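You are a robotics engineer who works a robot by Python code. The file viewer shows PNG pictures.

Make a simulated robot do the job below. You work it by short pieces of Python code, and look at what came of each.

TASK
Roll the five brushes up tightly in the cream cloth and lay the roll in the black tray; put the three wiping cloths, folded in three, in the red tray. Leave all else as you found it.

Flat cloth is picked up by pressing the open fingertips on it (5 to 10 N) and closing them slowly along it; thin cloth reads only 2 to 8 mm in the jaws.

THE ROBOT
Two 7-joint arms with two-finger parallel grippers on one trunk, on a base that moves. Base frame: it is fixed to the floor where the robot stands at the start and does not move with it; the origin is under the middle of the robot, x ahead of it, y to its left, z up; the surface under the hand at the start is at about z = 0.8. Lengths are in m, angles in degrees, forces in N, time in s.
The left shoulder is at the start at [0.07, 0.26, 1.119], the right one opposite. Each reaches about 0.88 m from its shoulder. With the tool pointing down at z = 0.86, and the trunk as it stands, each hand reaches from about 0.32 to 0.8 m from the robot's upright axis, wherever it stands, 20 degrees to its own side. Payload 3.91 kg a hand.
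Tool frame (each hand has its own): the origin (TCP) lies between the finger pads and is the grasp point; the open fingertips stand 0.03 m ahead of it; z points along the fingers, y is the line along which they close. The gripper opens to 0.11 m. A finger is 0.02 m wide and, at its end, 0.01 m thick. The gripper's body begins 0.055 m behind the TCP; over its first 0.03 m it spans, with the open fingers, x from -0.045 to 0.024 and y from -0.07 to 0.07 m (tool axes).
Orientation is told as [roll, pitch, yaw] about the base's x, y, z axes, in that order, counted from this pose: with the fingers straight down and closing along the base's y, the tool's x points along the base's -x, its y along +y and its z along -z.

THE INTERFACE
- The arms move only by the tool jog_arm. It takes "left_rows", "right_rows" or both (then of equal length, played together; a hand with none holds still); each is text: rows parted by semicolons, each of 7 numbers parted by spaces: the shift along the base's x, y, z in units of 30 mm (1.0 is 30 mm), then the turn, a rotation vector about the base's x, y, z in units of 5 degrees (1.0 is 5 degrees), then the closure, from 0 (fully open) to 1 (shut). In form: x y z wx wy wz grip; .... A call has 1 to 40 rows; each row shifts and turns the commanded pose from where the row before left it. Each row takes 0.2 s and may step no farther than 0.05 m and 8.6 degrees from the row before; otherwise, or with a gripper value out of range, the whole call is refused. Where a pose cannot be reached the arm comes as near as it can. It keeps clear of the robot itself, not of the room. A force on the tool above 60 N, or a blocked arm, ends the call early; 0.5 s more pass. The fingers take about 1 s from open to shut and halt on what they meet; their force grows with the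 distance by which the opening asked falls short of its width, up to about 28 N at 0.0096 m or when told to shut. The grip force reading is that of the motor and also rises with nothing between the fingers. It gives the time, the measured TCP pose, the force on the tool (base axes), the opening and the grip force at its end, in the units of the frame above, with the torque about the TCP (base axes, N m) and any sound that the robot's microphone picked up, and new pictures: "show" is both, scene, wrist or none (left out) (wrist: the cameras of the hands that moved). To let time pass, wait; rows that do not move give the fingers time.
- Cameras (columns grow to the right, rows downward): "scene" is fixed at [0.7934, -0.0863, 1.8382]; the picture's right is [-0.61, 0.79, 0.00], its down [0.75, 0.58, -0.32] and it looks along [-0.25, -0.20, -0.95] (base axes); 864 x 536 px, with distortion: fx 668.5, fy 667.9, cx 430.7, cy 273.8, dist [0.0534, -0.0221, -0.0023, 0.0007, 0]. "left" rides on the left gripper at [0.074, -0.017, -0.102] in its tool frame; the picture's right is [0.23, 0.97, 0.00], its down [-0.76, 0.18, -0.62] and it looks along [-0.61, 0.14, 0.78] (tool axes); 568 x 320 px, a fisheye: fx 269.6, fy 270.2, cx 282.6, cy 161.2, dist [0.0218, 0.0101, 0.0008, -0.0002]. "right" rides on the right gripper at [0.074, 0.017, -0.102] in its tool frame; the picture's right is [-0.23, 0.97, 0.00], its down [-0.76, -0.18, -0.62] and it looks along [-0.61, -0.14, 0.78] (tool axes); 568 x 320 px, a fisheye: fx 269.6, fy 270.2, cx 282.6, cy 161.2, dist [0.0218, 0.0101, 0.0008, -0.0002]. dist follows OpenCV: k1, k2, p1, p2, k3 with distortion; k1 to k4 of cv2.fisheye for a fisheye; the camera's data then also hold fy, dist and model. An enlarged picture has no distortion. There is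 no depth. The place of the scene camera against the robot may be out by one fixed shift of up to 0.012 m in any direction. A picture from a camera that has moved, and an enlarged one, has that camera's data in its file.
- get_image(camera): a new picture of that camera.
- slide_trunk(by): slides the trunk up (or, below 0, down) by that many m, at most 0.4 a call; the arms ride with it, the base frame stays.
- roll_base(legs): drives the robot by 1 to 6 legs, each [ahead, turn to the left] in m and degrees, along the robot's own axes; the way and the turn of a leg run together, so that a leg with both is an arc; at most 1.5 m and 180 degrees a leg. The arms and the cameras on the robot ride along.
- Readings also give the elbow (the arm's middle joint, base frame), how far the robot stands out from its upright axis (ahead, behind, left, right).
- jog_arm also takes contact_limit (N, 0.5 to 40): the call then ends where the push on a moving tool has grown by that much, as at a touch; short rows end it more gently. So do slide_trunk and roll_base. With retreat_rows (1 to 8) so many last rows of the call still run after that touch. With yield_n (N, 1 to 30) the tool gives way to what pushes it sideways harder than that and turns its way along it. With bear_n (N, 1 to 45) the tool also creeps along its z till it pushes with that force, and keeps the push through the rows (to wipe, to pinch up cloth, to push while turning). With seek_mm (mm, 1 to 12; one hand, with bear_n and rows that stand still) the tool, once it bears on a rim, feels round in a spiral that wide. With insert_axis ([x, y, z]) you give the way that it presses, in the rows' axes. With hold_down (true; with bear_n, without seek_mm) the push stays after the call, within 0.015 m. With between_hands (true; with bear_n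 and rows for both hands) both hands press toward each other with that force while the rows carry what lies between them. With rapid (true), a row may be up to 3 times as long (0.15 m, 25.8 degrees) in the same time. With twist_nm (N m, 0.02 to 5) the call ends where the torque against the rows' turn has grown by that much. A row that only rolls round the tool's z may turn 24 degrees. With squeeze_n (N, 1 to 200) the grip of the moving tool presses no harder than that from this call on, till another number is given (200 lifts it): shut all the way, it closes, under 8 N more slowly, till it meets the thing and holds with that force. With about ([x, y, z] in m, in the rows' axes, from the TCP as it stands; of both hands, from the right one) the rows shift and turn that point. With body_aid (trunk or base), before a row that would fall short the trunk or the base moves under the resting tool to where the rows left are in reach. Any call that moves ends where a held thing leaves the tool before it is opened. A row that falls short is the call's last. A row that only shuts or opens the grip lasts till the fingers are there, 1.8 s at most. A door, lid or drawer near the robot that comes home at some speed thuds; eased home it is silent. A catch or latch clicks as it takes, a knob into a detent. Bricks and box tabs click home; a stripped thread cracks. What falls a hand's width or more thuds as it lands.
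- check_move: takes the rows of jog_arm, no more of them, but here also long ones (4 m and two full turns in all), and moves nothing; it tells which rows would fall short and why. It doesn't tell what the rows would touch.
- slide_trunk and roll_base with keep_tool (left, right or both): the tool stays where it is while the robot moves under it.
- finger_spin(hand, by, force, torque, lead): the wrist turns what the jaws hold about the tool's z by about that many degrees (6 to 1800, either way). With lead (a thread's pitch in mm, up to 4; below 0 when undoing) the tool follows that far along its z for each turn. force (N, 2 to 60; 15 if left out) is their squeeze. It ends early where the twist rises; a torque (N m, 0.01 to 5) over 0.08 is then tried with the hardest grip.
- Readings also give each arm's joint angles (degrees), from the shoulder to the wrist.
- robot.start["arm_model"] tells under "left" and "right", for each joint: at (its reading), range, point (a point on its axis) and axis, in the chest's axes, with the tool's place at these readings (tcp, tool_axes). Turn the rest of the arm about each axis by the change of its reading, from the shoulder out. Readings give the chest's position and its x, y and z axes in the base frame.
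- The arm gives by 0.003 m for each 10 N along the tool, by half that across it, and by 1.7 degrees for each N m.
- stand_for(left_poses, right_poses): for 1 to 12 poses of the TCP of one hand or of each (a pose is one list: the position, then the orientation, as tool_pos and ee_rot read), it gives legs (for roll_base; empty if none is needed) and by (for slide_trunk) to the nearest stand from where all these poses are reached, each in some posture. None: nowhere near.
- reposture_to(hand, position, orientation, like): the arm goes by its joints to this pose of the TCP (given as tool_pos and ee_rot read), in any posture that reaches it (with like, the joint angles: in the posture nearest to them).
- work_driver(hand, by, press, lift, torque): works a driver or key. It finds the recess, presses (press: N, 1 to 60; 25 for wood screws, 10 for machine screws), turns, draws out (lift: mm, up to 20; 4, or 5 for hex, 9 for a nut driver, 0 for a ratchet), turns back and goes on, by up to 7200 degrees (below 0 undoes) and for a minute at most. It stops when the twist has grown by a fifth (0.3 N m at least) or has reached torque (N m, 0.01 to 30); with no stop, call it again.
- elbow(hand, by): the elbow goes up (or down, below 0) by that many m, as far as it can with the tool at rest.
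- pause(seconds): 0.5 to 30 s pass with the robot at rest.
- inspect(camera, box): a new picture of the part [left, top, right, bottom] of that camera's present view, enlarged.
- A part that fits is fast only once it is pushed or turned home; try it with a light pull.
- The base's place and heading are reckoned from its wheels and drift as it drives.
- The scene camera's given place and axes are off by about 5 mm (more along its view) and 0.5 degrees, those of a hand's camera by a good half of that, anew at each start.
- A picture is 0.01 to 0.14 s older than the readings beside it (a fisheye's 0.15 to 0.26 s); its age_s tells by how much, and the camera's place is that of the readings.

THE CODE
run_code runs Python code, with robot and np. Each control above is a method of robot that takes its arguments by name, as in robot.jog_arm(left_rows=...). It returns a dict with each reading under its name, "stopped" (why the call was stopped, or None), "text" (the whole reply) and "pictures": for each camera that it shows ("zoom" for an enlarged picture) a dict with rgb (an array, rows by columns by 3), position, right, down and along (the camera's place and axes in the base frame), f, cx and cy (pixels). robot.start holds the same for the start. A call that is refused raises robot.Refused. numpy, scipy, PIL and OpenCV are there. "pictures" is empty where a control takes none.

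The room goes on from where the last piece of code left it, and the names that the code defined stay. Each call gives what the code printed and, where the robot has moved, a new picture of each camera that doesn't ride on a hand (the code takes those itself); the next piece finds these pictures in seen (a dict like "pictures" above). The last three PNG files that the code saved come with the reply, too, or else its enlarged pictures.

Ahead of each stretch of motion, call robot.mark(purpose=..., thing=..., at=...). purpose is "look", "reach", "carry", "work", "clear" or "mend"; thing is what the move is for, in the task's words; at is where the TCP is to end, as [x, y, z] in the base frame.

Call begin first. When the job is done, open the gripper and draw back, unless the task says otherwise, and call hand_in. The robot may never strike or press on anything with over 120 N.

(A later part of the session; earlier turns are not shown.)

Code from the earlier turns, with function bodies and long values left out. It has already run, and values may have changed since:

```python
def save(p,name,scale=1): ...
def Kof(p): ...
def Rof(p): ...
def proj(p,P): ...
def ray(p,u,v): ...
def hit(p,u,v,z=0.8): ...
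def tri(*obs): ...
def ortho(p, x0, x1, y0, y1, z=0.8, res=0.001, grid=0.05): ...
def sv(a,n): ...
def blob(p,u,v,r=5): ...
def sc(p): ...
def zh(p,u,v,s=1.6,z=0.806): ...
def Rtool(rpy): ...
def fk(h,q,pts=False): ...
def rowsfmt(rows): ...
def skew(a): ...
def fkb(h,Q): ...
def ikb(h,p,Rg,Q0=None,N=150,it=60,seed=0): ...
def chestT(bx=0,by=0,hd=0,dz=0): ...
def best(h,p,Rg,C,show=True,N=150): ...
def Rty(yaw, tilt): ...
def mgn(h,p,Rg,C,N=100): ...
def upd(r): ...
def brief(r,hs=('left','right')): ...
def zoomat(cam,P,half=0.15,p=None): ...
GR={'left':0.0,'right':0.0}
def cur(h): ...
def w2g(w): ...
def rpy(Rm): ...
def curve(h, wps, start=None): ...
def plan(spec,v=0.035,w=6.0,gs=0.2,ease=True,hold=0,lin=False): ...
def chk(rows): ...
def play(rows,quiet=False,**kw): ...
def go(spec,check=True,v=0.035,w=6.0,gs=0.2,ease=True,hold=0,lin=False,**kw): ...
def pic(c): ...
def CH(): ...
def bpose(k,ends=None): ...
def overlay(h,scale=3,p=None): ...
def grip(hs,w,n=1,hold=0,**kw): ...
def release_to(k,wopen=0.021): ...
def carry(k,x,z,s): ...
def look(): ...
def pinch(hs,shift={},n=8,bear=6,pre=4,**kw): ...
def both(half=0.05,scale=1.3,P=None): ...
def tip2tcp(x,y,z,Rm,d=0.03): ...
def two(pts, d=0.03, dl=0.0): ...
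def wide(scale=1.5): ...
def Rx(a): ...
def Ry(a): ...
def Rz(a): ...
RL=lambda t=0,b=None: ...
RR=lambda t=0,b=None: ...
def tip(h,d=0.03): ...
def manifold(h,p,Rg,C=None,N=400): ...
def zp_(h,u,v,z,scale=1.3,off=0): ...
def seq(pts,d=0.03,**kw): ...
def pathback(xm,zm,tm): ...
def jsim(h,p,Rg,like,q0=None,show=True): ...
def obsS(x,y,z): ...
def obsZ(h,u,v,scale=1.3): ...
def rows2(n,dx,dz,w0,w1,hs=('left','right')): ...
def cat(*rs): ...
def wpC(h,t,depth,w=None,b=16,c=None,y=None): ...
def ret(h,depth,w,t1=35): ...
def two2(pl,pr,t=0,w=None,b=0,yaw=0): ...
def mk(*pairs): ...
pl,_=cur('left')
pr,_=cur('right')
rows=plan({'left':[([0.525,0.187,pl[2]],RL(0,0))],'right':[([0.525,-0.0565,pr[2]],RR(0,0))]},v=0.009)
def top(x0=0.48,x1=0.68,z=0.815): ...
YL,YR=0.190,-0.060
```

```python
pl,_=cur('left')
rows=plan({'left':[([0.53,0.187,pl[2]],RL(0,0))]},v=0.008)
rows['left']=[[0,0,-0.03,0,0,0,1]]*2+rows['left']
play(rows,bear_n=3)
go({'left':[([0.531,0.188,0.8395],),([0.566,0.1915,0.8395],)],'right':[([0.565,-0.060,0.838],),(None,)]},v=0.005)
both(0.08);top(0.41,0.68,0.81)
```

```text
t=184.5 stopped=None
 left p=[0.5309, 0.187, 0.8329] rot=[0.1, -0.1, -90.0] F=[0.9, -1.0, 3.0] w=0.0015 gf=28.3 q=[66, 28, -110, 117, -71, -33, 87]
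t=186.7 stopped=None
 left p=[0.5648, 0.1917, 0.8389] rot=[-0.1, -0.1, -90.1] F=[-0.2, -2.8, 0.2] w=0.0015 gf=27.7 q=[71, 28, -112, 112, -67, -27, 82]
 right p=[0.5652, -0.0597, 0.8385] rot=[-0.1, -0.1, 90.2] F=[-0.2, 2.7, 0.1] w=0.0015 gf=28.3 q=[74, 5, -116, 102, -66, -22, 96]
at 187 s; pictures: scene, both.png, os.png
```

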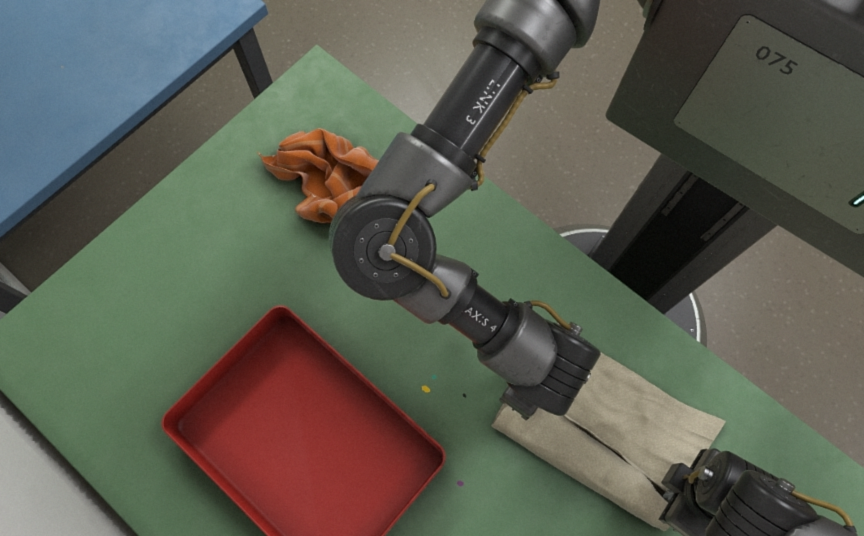

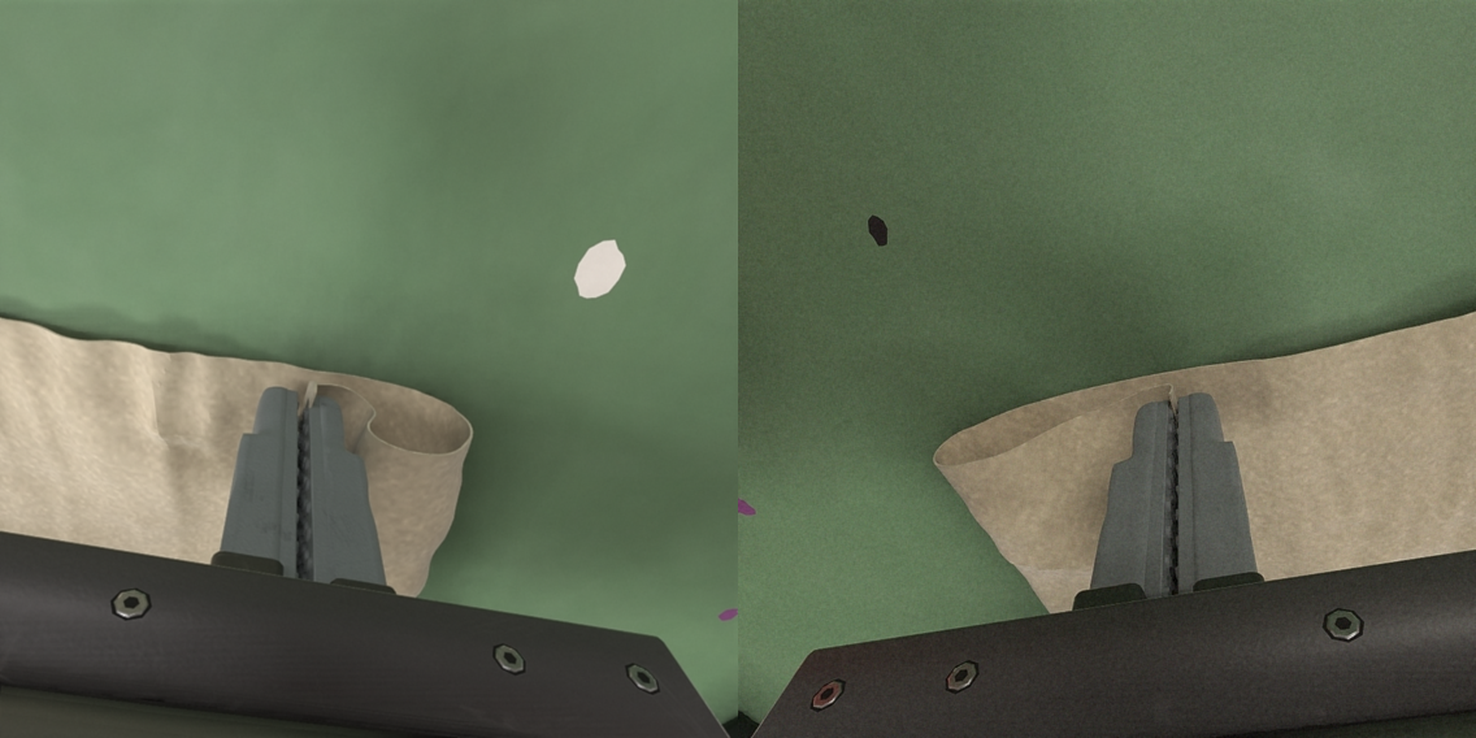

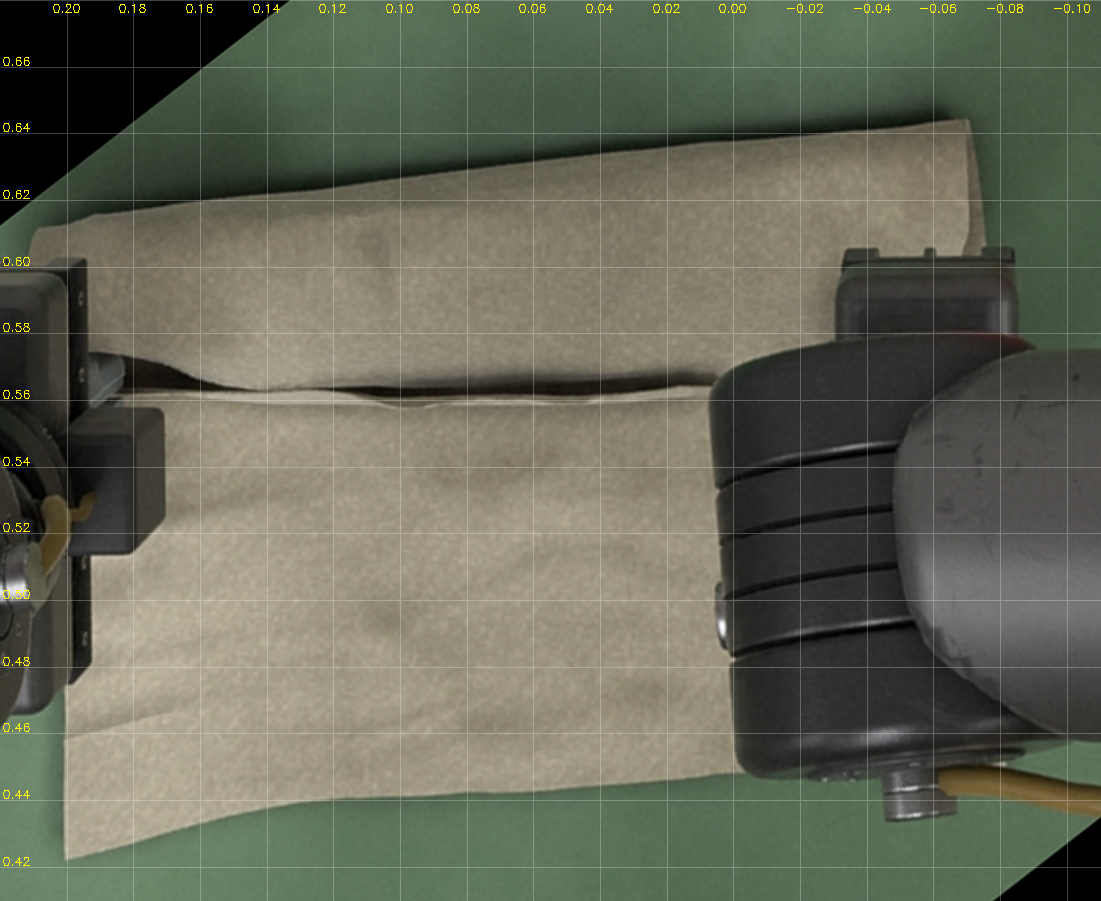

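```python
robot.mark(purpose='mend',thing='cream cloth',at=[0.745,-0.058,0.835])
YL,YR=0.190,-0.059
seq([(0.567,0.835,0),(0.60,0.872,0),(0.66,0.885,0),(0.715,0.852,0),(0.745,0.808,0)],v=0.018)
both(0.1);top(0.41,0.78,0.81)
```

```text
t=190.4 stopped=None
 left p=[0.7457, 0.1901, 0.8376] rot=[0.2, 0.1, -90.0] F=[0.0, -1.6, 0.1] w=0.0015 gf=28.2 q=[77, 18, -114, 72, -60, -4, 56]
 right p=[0.7451, -0.0596, 0.8378] rot=[0.4, 0.1, 89.7] F=[0.0, 1.4, 0.1] w=0.0015 gf=28.6 q=[77, -1, -117, 59, -61, 2, 64]
at 190 s; pictures: scene, both.png, os.png
```

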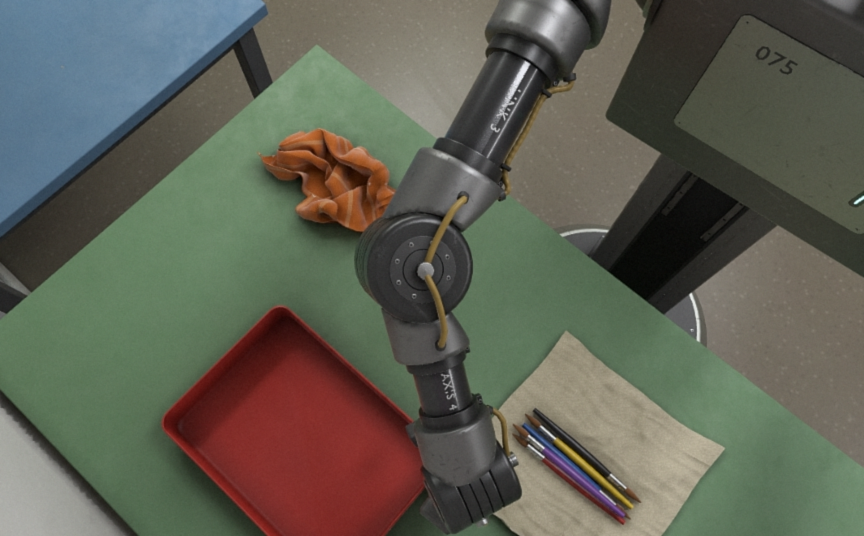

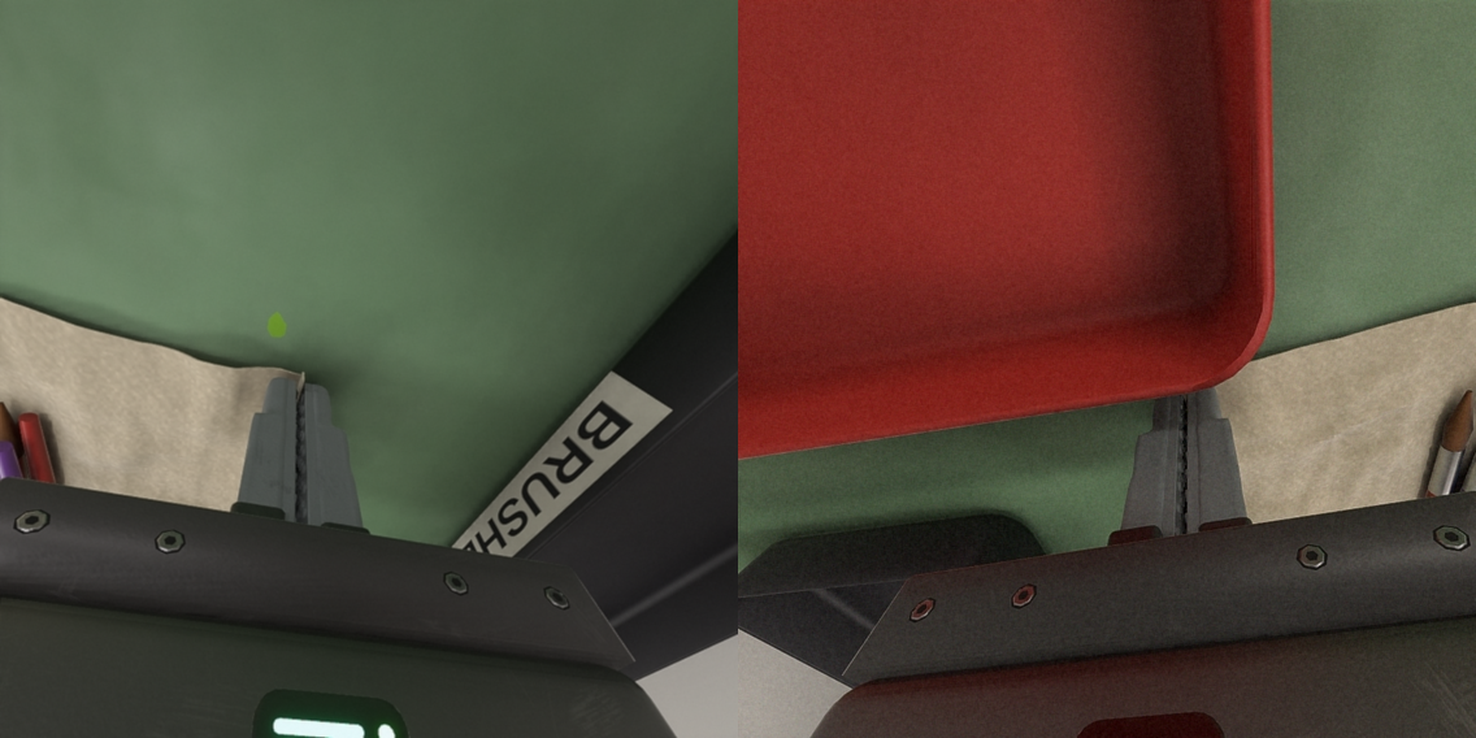

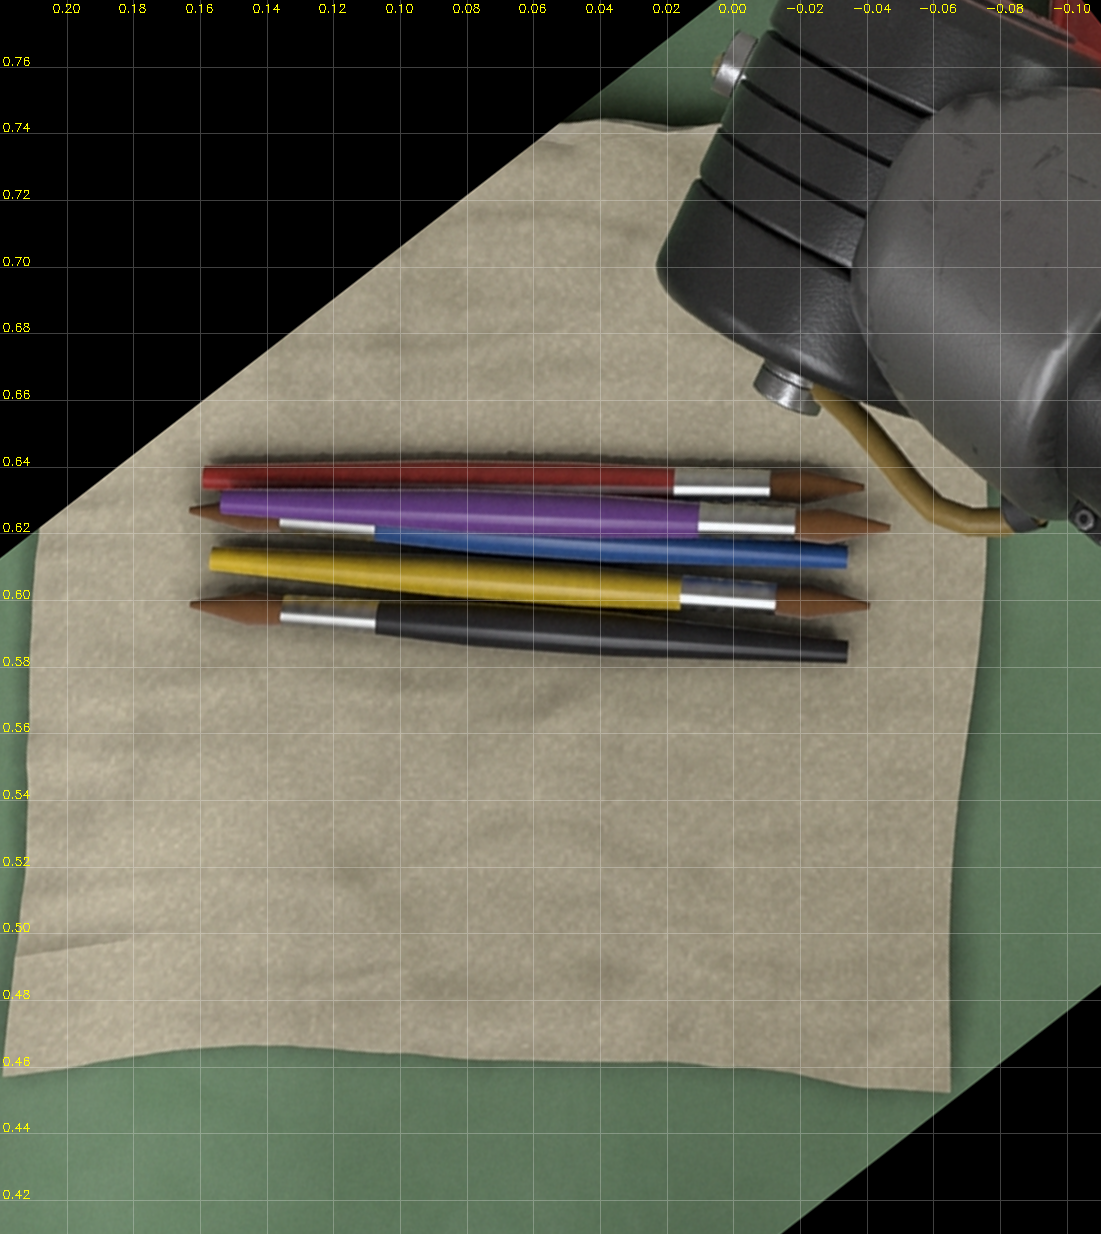

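```python
grip(['left','right'],0.012,quiet=True)
BETA=13;YC=0.061
robot.mark(purpose='reach',thing='brushes',at=[0.612,YC-0.045,0.836])
go(mk(two2((0.744,0.189,0.835),(0.744,-0.058,0.835)),two2((0.67,0.14,0.86),(0.67,-0.02,0.86),w=0.06,b=9),
      two2((0.614,YC+0.042,0.835),(0.610,YC-0.042,0.835),w=0.076,b=13,yaw=-2),two2((0.614,YC+0.042,0.8068),(0.610,YC-0.042,0.8068),b=13,yaw=-2)),v=0.025)
robot.mark(purpose='work',thing='brushes',at=[0.625,YC-0.045,0.836])
play(cat(rows2(2,0.001,0,0.076,0.064),rows2(5,0.010,0,0.064,0.042),rows2(3,0,0,0.042,0.042)),squeeze_n=10)
both(0.08);top(0.43,0.76,0.81)
```

```text
t=193.8 stopped=None
 left p=[0.6139, 0.1099, 0.8358] rot=[-0.2, -12.7, -91.7] F=[0.2, -0.2, 0.3] w=0.0763 gf=0.0 q=[70, 24, -108, 101, -54, -19, 69]
 right p=[0.6093, 0.0122, 0.8362] rot=[-0.2, -13.2, 87.9] F=[-0.2, -0.1, 0.1] w=0.076 gf=0.0 q=[71, 5, -111, 92, -54, -19, 84]
t=196.8 stopped=None
 left p=[0.6248, 0.1097, 0.837] rot=[0.0, -13.1, -92.1] F=[-0.7, -0.4, 3.3] w=0.0471 gf=8.1 q=[70, 24, -108, 99, -54, -18, 67]
 right p=[0.6202, 0.0124, 0.8375] rot=[0.0, -13.1, 87.9] F=[0.7, 0.9, 2.6] w=0.0474 gf=7.0 q=[72, 5, -111, 90, -54, -17, 82]
at 197 s; pictures: scene, both.png, os.png
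```

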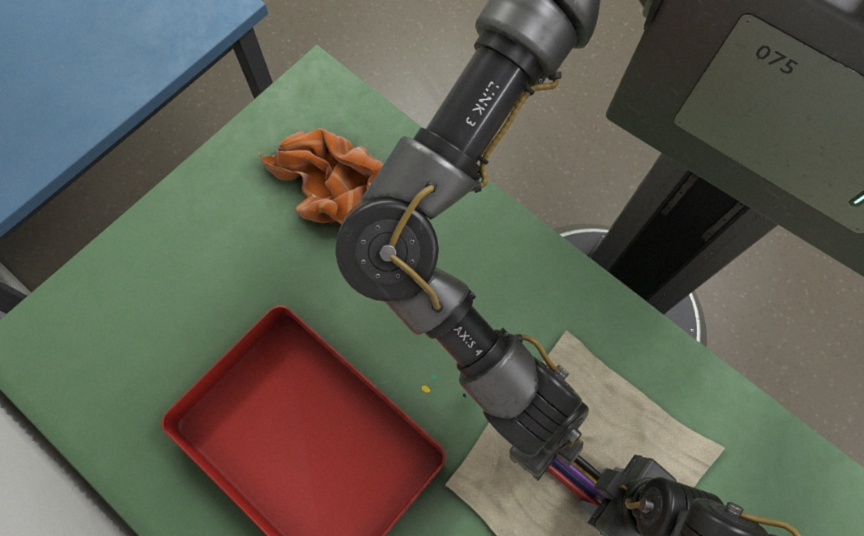

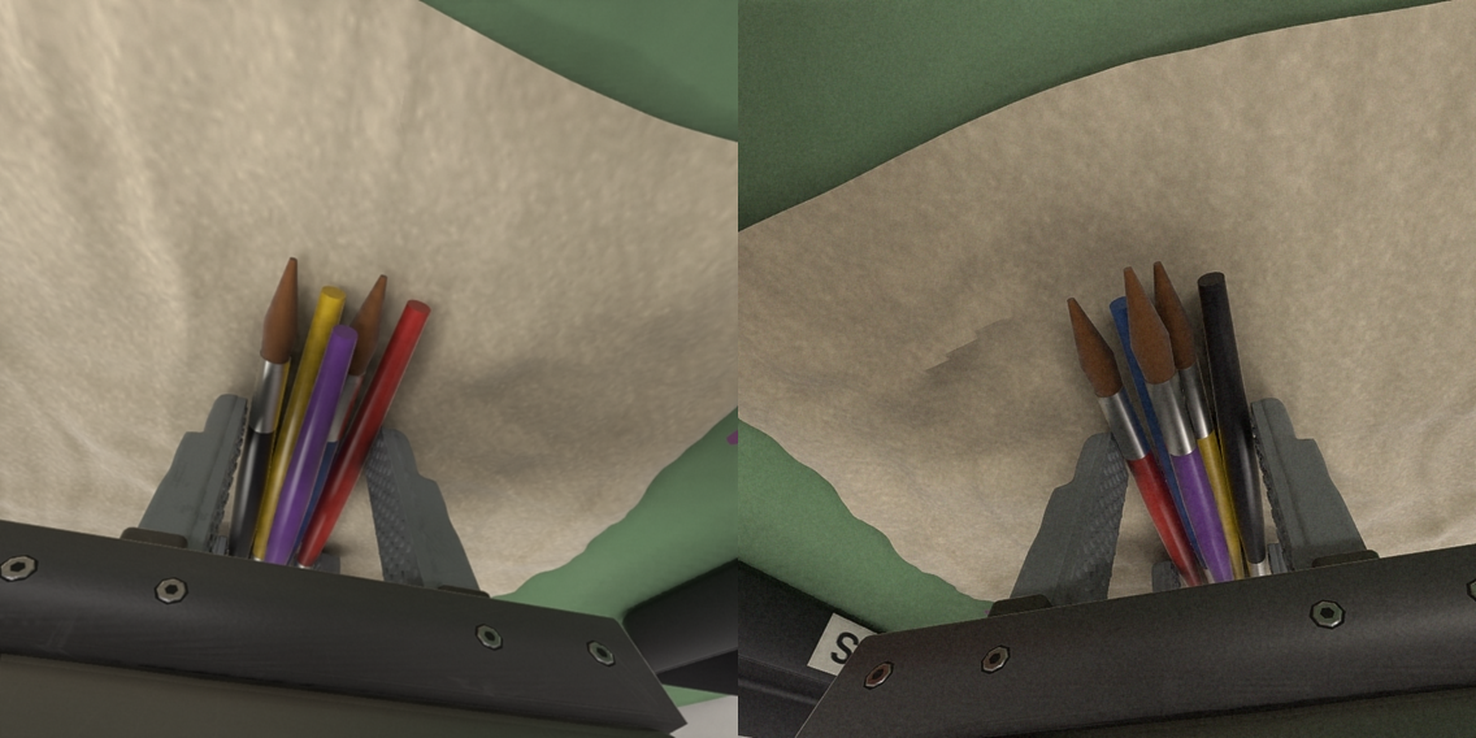

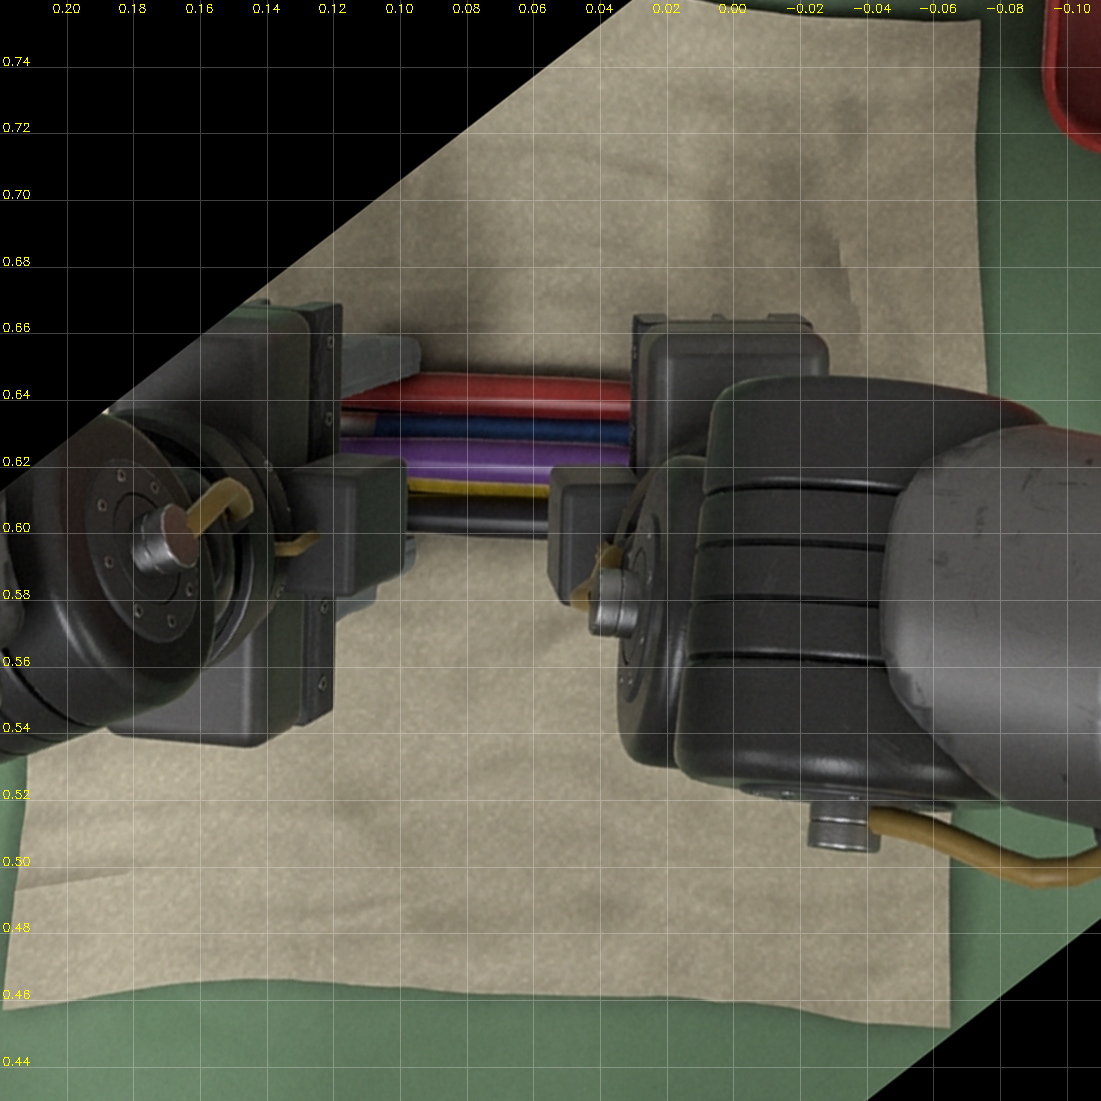

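```python
robot.mark(purpose='carry',thing='brushes',at=[0.672,0.012,0.841])
pl,_=cur('left');pr,_=cur('right')
go({'left':[(pl+[0.001,0,0.005],None,0.039),([0.672,pl[1],pl[2]+0.005],RL(0))],'right':[(pr+[0.001,0,0.005],None,0.039),([0.671,pr[1],pr[2]+0.005],RR(0))]},v=0.005,squeeze_n=10)
both(0.08);top(0.43,0.78,0.81)
```

```text
t=200.1 stopped=None
 left p=[0.6712, 0.1096, 0.8448] rot=[-0.2, -12.8, -89.9] F=[-1.6, 0.0, 6.8] w=0.0437 gf=8.6 q=[72, 22, -107, 91, -54, -11, 65]
 right p=[0.6703, 0.0125, 0.8446] rot=[0.2, -12.8, 90.1] F=[-2.0, -1.3, 7.0] w=0.0446 gf=8.4 q=[74, 3, -112, 79, -53, -8, 74]
at 200 s; pictures: scene, both.png, os.png
```

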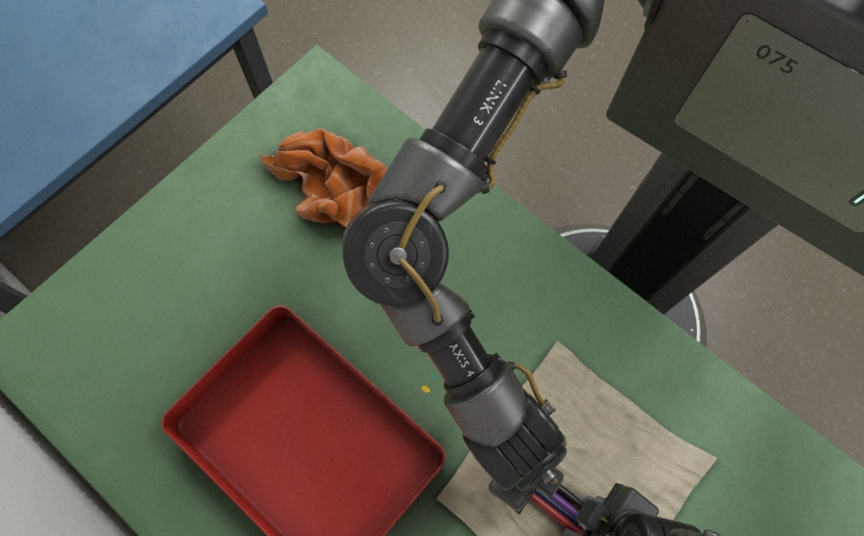

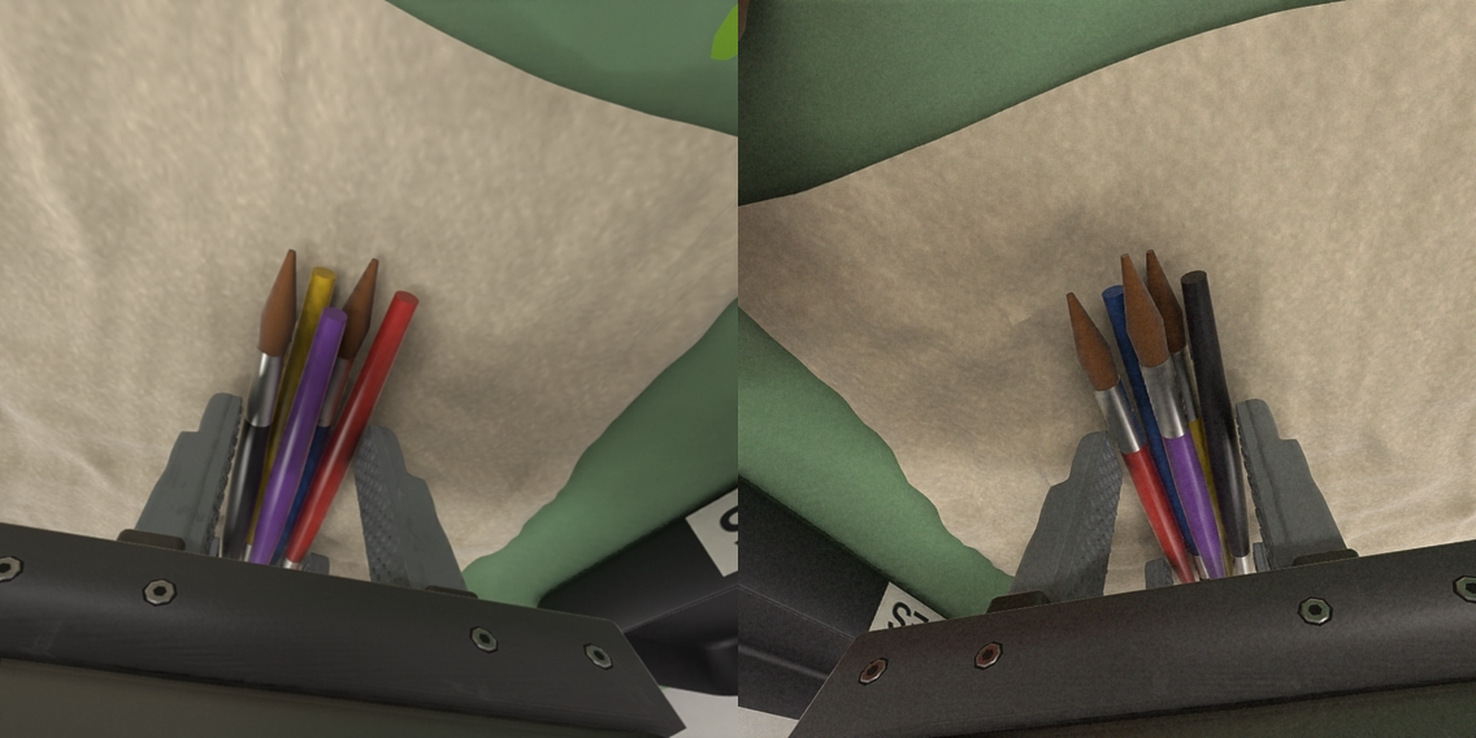

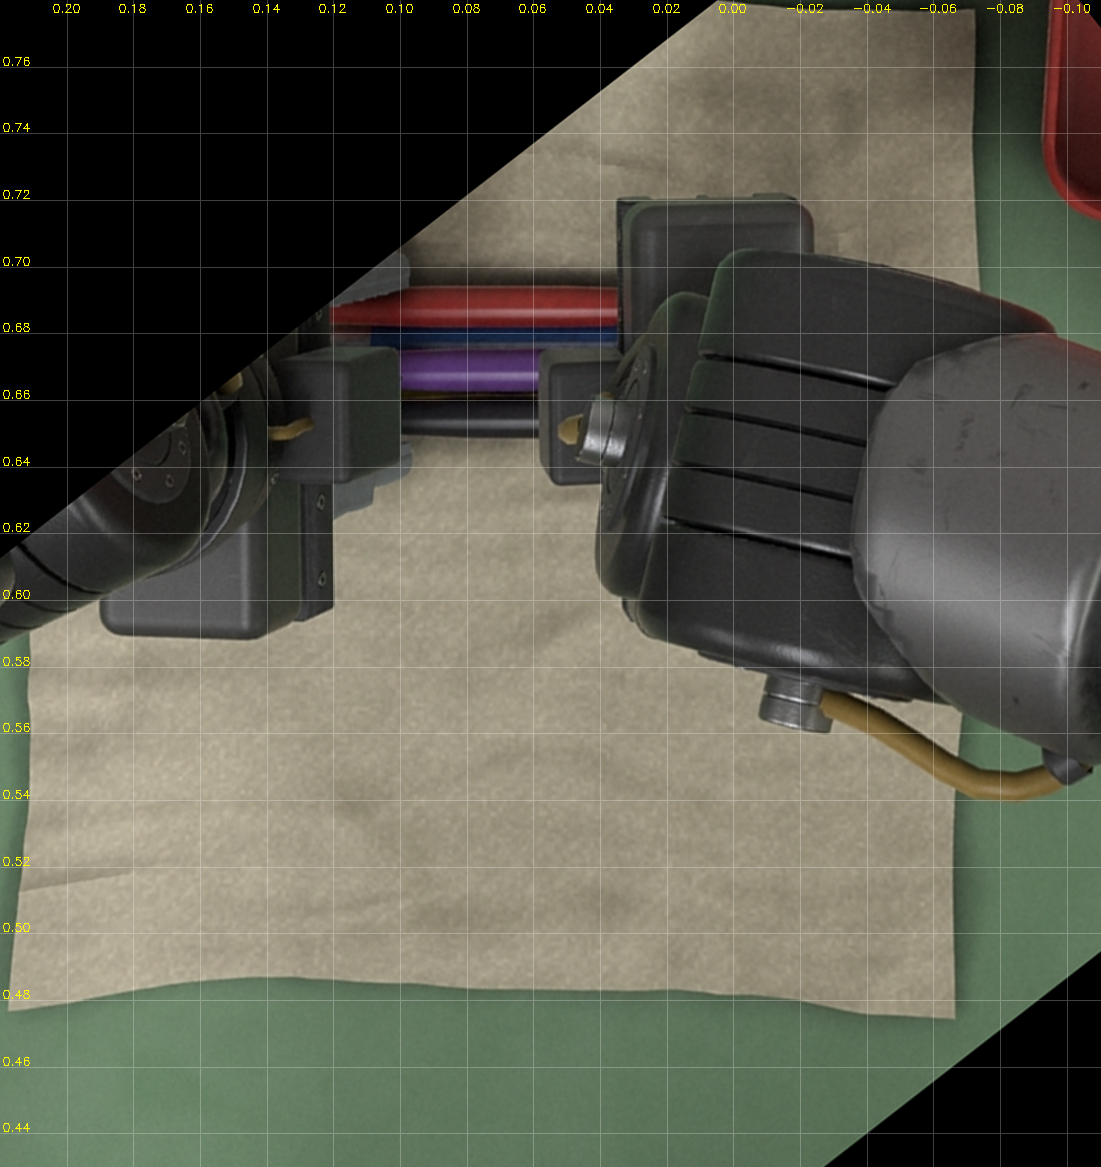

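```python
pl,_=cur('left');pr,_=cur('right')
go({'left':[([0.695,pl[1],0.8435],None,0.0415)],'right':[([0.695,pr[1],0.8435],None,0.0415)]},v=0.005,squeeze_n=6)
play(cat(rows2(4,0,-0.005,0.0445,0.058),rows2(1,0,0,0.058,0.064)),squeeze_n=200)
both(0.08);top(0.45,0.80,0.81)
```

```text
t=202.6 stopped=None
 left p=[0.6956, 0.1095, 0.8432] rot=[0.1, -12.8, -89.9] F=[-1.6, 0.8, 6.2] w=0.0453 gf=6.9 q=[73, 20, -107, 85, -54, -8, 62]
 right p=[0.6949, 0.0125, 0.8426] rot=[-0.1, -13.0, 90.3] F=[-0.9, -0.2, 4.7] w=0.0462 gf=6.8 q=[74, 2, -112, 73, -52, -5, 71]
t=203.7 stopped=None
 left p=[0.6959, 0.1096, 0.8347] rot=[-0.1, -12.7, -89.9] F=[0.1, -0.1, 0.2] w=0.0642 gf=0.1 q=[72, 20, -107, 84, -54, -8, 61]
 right p=[0.6961, 0.0122, 0.8352] rot=[0.0, -13.0, 90.3] F=[0.0, 0.2, 0.1] w=0.0645 gf=0.0 q=[74, 2, -112, 72, -52, -4, 70]
at 204 s; pictures: scene, both.png, os.png
```

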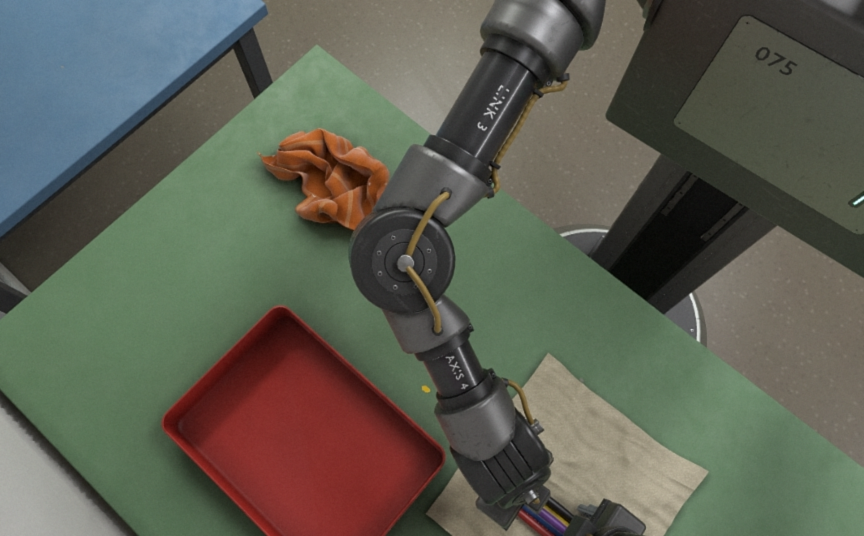

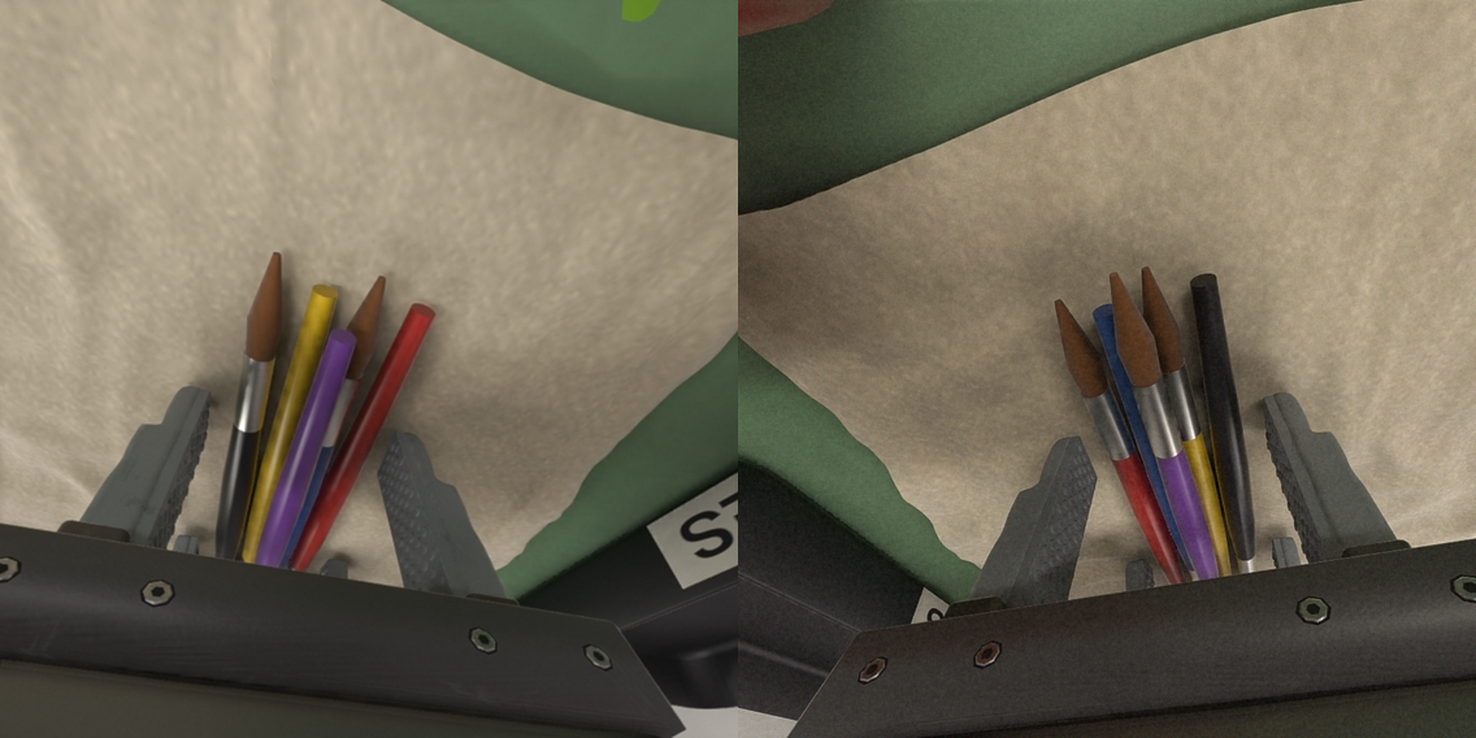

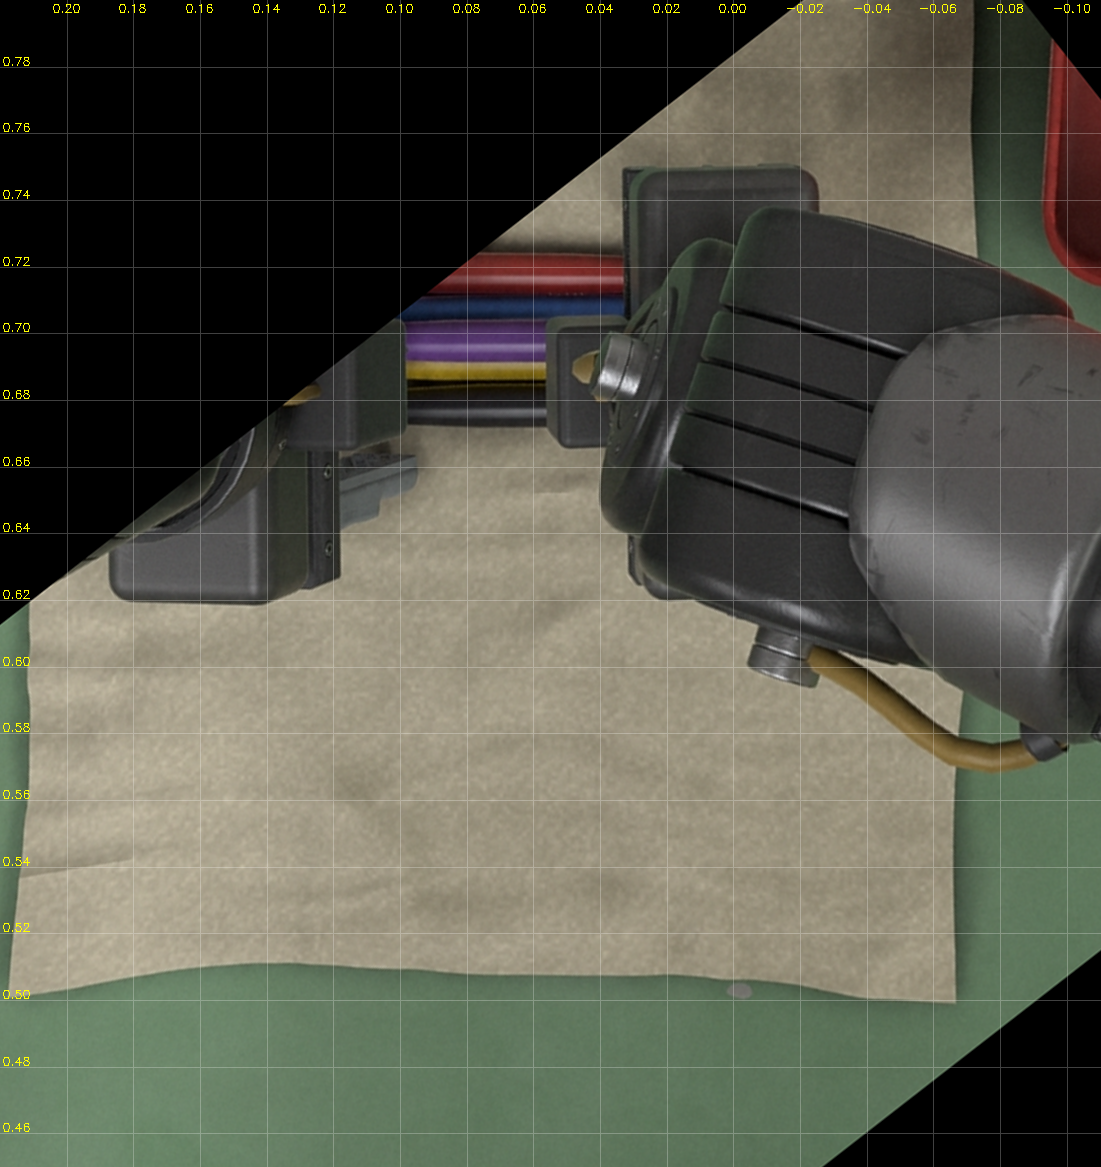

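```python
robot.mark(purpose='reach',thing='cream cloth',at=[0.545,0.075,0.832])
RL0=RL(0,0)
go({'left':[(tip2tcp(0.696,0.105,0.842,RL(0)),),(tip2tcp(0.62,0.105,0.85,RL(0,6)),RL(0,6),0.04),(tip2tcp(0.55,0.078,0.825,RL0),RL0,0.03),(tip2tcp(0.545,0.075,0.8035,RL0),)],
    'right':[(None,),(None,),(tip2tcp(0.700,0.05,0.8085,RR(0)),),(tip2tcp(0.701,0.058,0.8078,RR(0)),)]},v=0.022)
robot.mark(purpose='work',thing='cream cloth',at=[0.515,0.075,0.832])
rows=plan({'left':[(cur('left')[0]+[-0.03,0,0],)]},v=0.005)
rows['left']=[[0,0,0,0,0,0,GR['left']]]*3+rows['left']
play(rows,bear_n=4)
both(0.08);top(0.45,0.80,0.81)
```

```text
t=206.5 stopped=None
 left p=[0.5451, 0.0752, 0.8335] rot=[0.2, -0.1, -90.1] F=[0.1, 0.0, 0.2] w=0.0298 gf=0.1 q=[72, 7, -116, 107, -67, -25, 98]
 right p=[0.7007, 0.0514, 0.8367] rot=[0.0, -13.0, 90.3] F=[0.1, 0.0, 0.2] w=0.0645 gf=0.0 q=[73, -4, -112, 65, -53, -2, 70]
t=209.1 stopped=None
 left p=[0.5154, 0.0747, 0.8312] rot=[0.2, -0.1, -90.1] F=[1.3, -0.3, 3.3] w=0.0295 gf=0.2 q=[70, 6, -117, 111, -69, -29, 104]
at 209 s; pictures: scene, both.png, os.png
```

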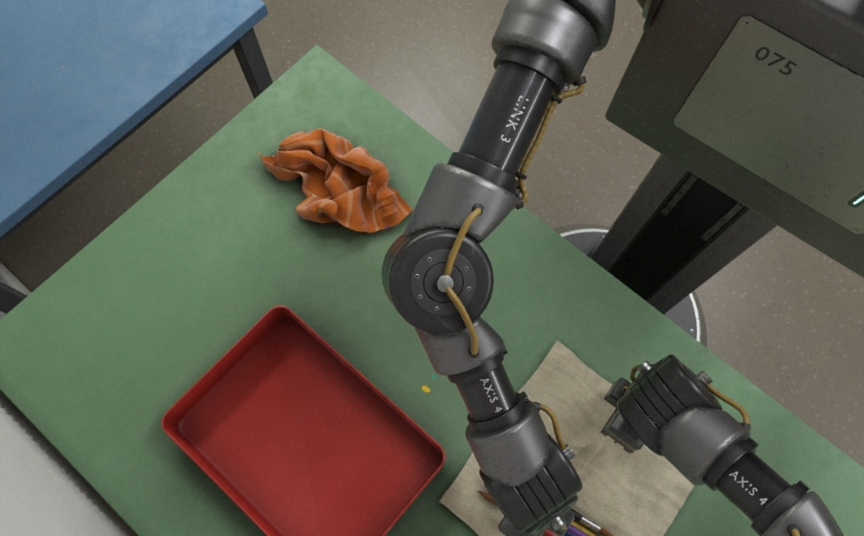

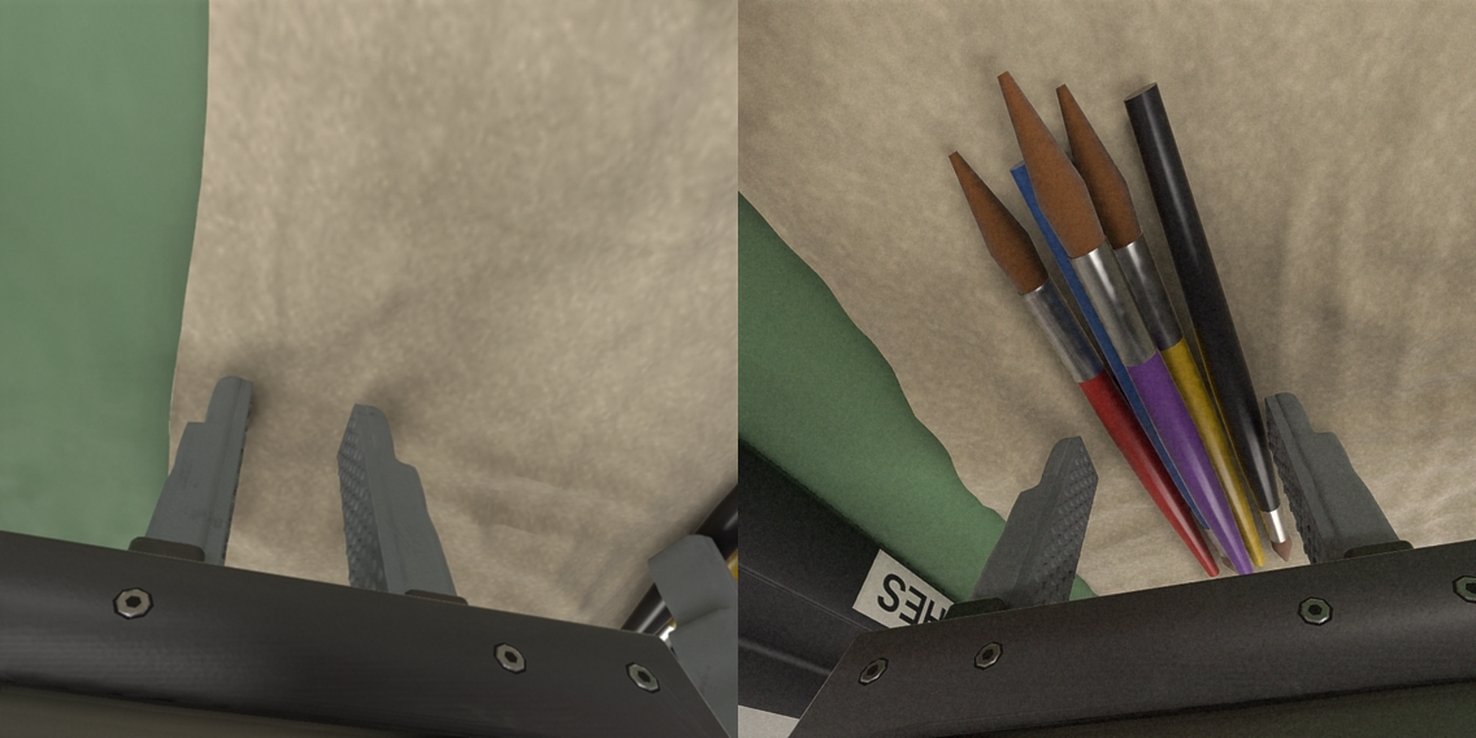

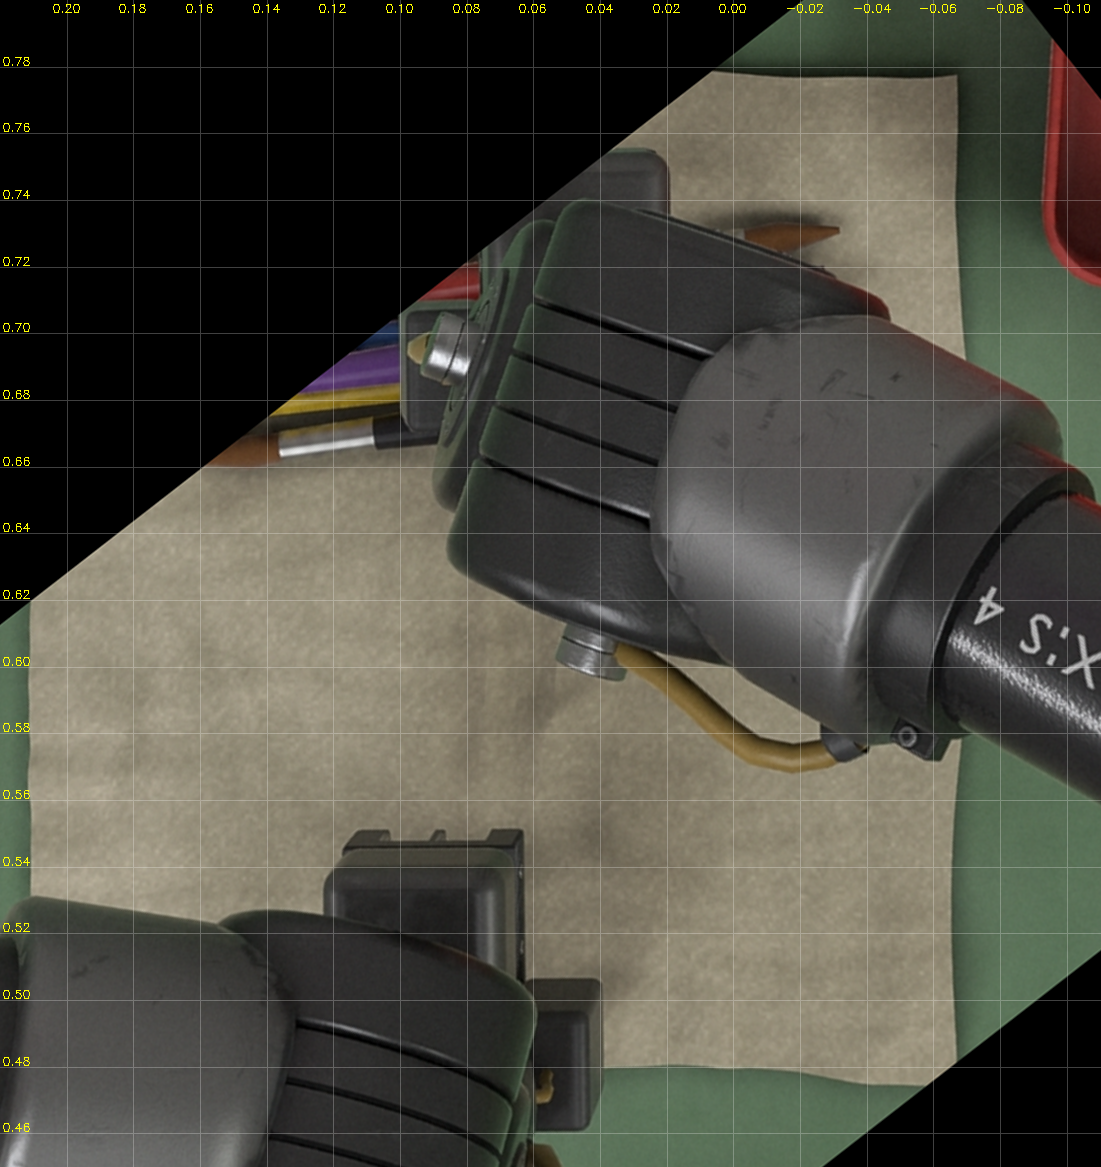

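```python
robot.mark(purpose='work',thing='brushes',at=[0.697,0.051,0.837])
t=tip('right')
R7=Rz(6)@RR(0)
go({'right':[(tip2tcp(0.696,t[1],0.8072,R7),R7,0.056)]},v=0.005,squeeze_n=4)
grip('right',0.049,squeeze_n=4)
Rm_=Rz(-1)@RR(0)
go({'right':[(tip2tcp(0.697,t[1],0.8076,Rm_),Rm_)]},w=2)
both(0.08);top(0.45,0.80,0.81)
```

```text
t=210.0 stopped=None
 right p=[0.6964, 0.0511, 0.8363] rot=[0.1, -13.0, 95.6] F=[0.2, -0.1, 0.0] w=0.0573 gf=0.0 q=[74, -5, -113, 65, -52, -1, 65]
t=210.8 stopped=None
 right p=[0.6965, 0.0511, 0.8361] rot=[0.1, -13.0, 95.6] F=[0.1, 0.0, 0.4] w=0.0508 gf=1.4 q=[74, -5, -113, 65, -52, 0, 65]
t=212.1 stopped=None
 right p=[0.6964, 0.0509, 0.8375] rot=[-0.3, -12.6, 89.3] F=[0.3, 0.2, 0.2] w=0.0505 gf=0.4 q=[73, -4, -111, 66, -53, -4, 71]
at 212 s; pictures: scene, both.png, os.png
```

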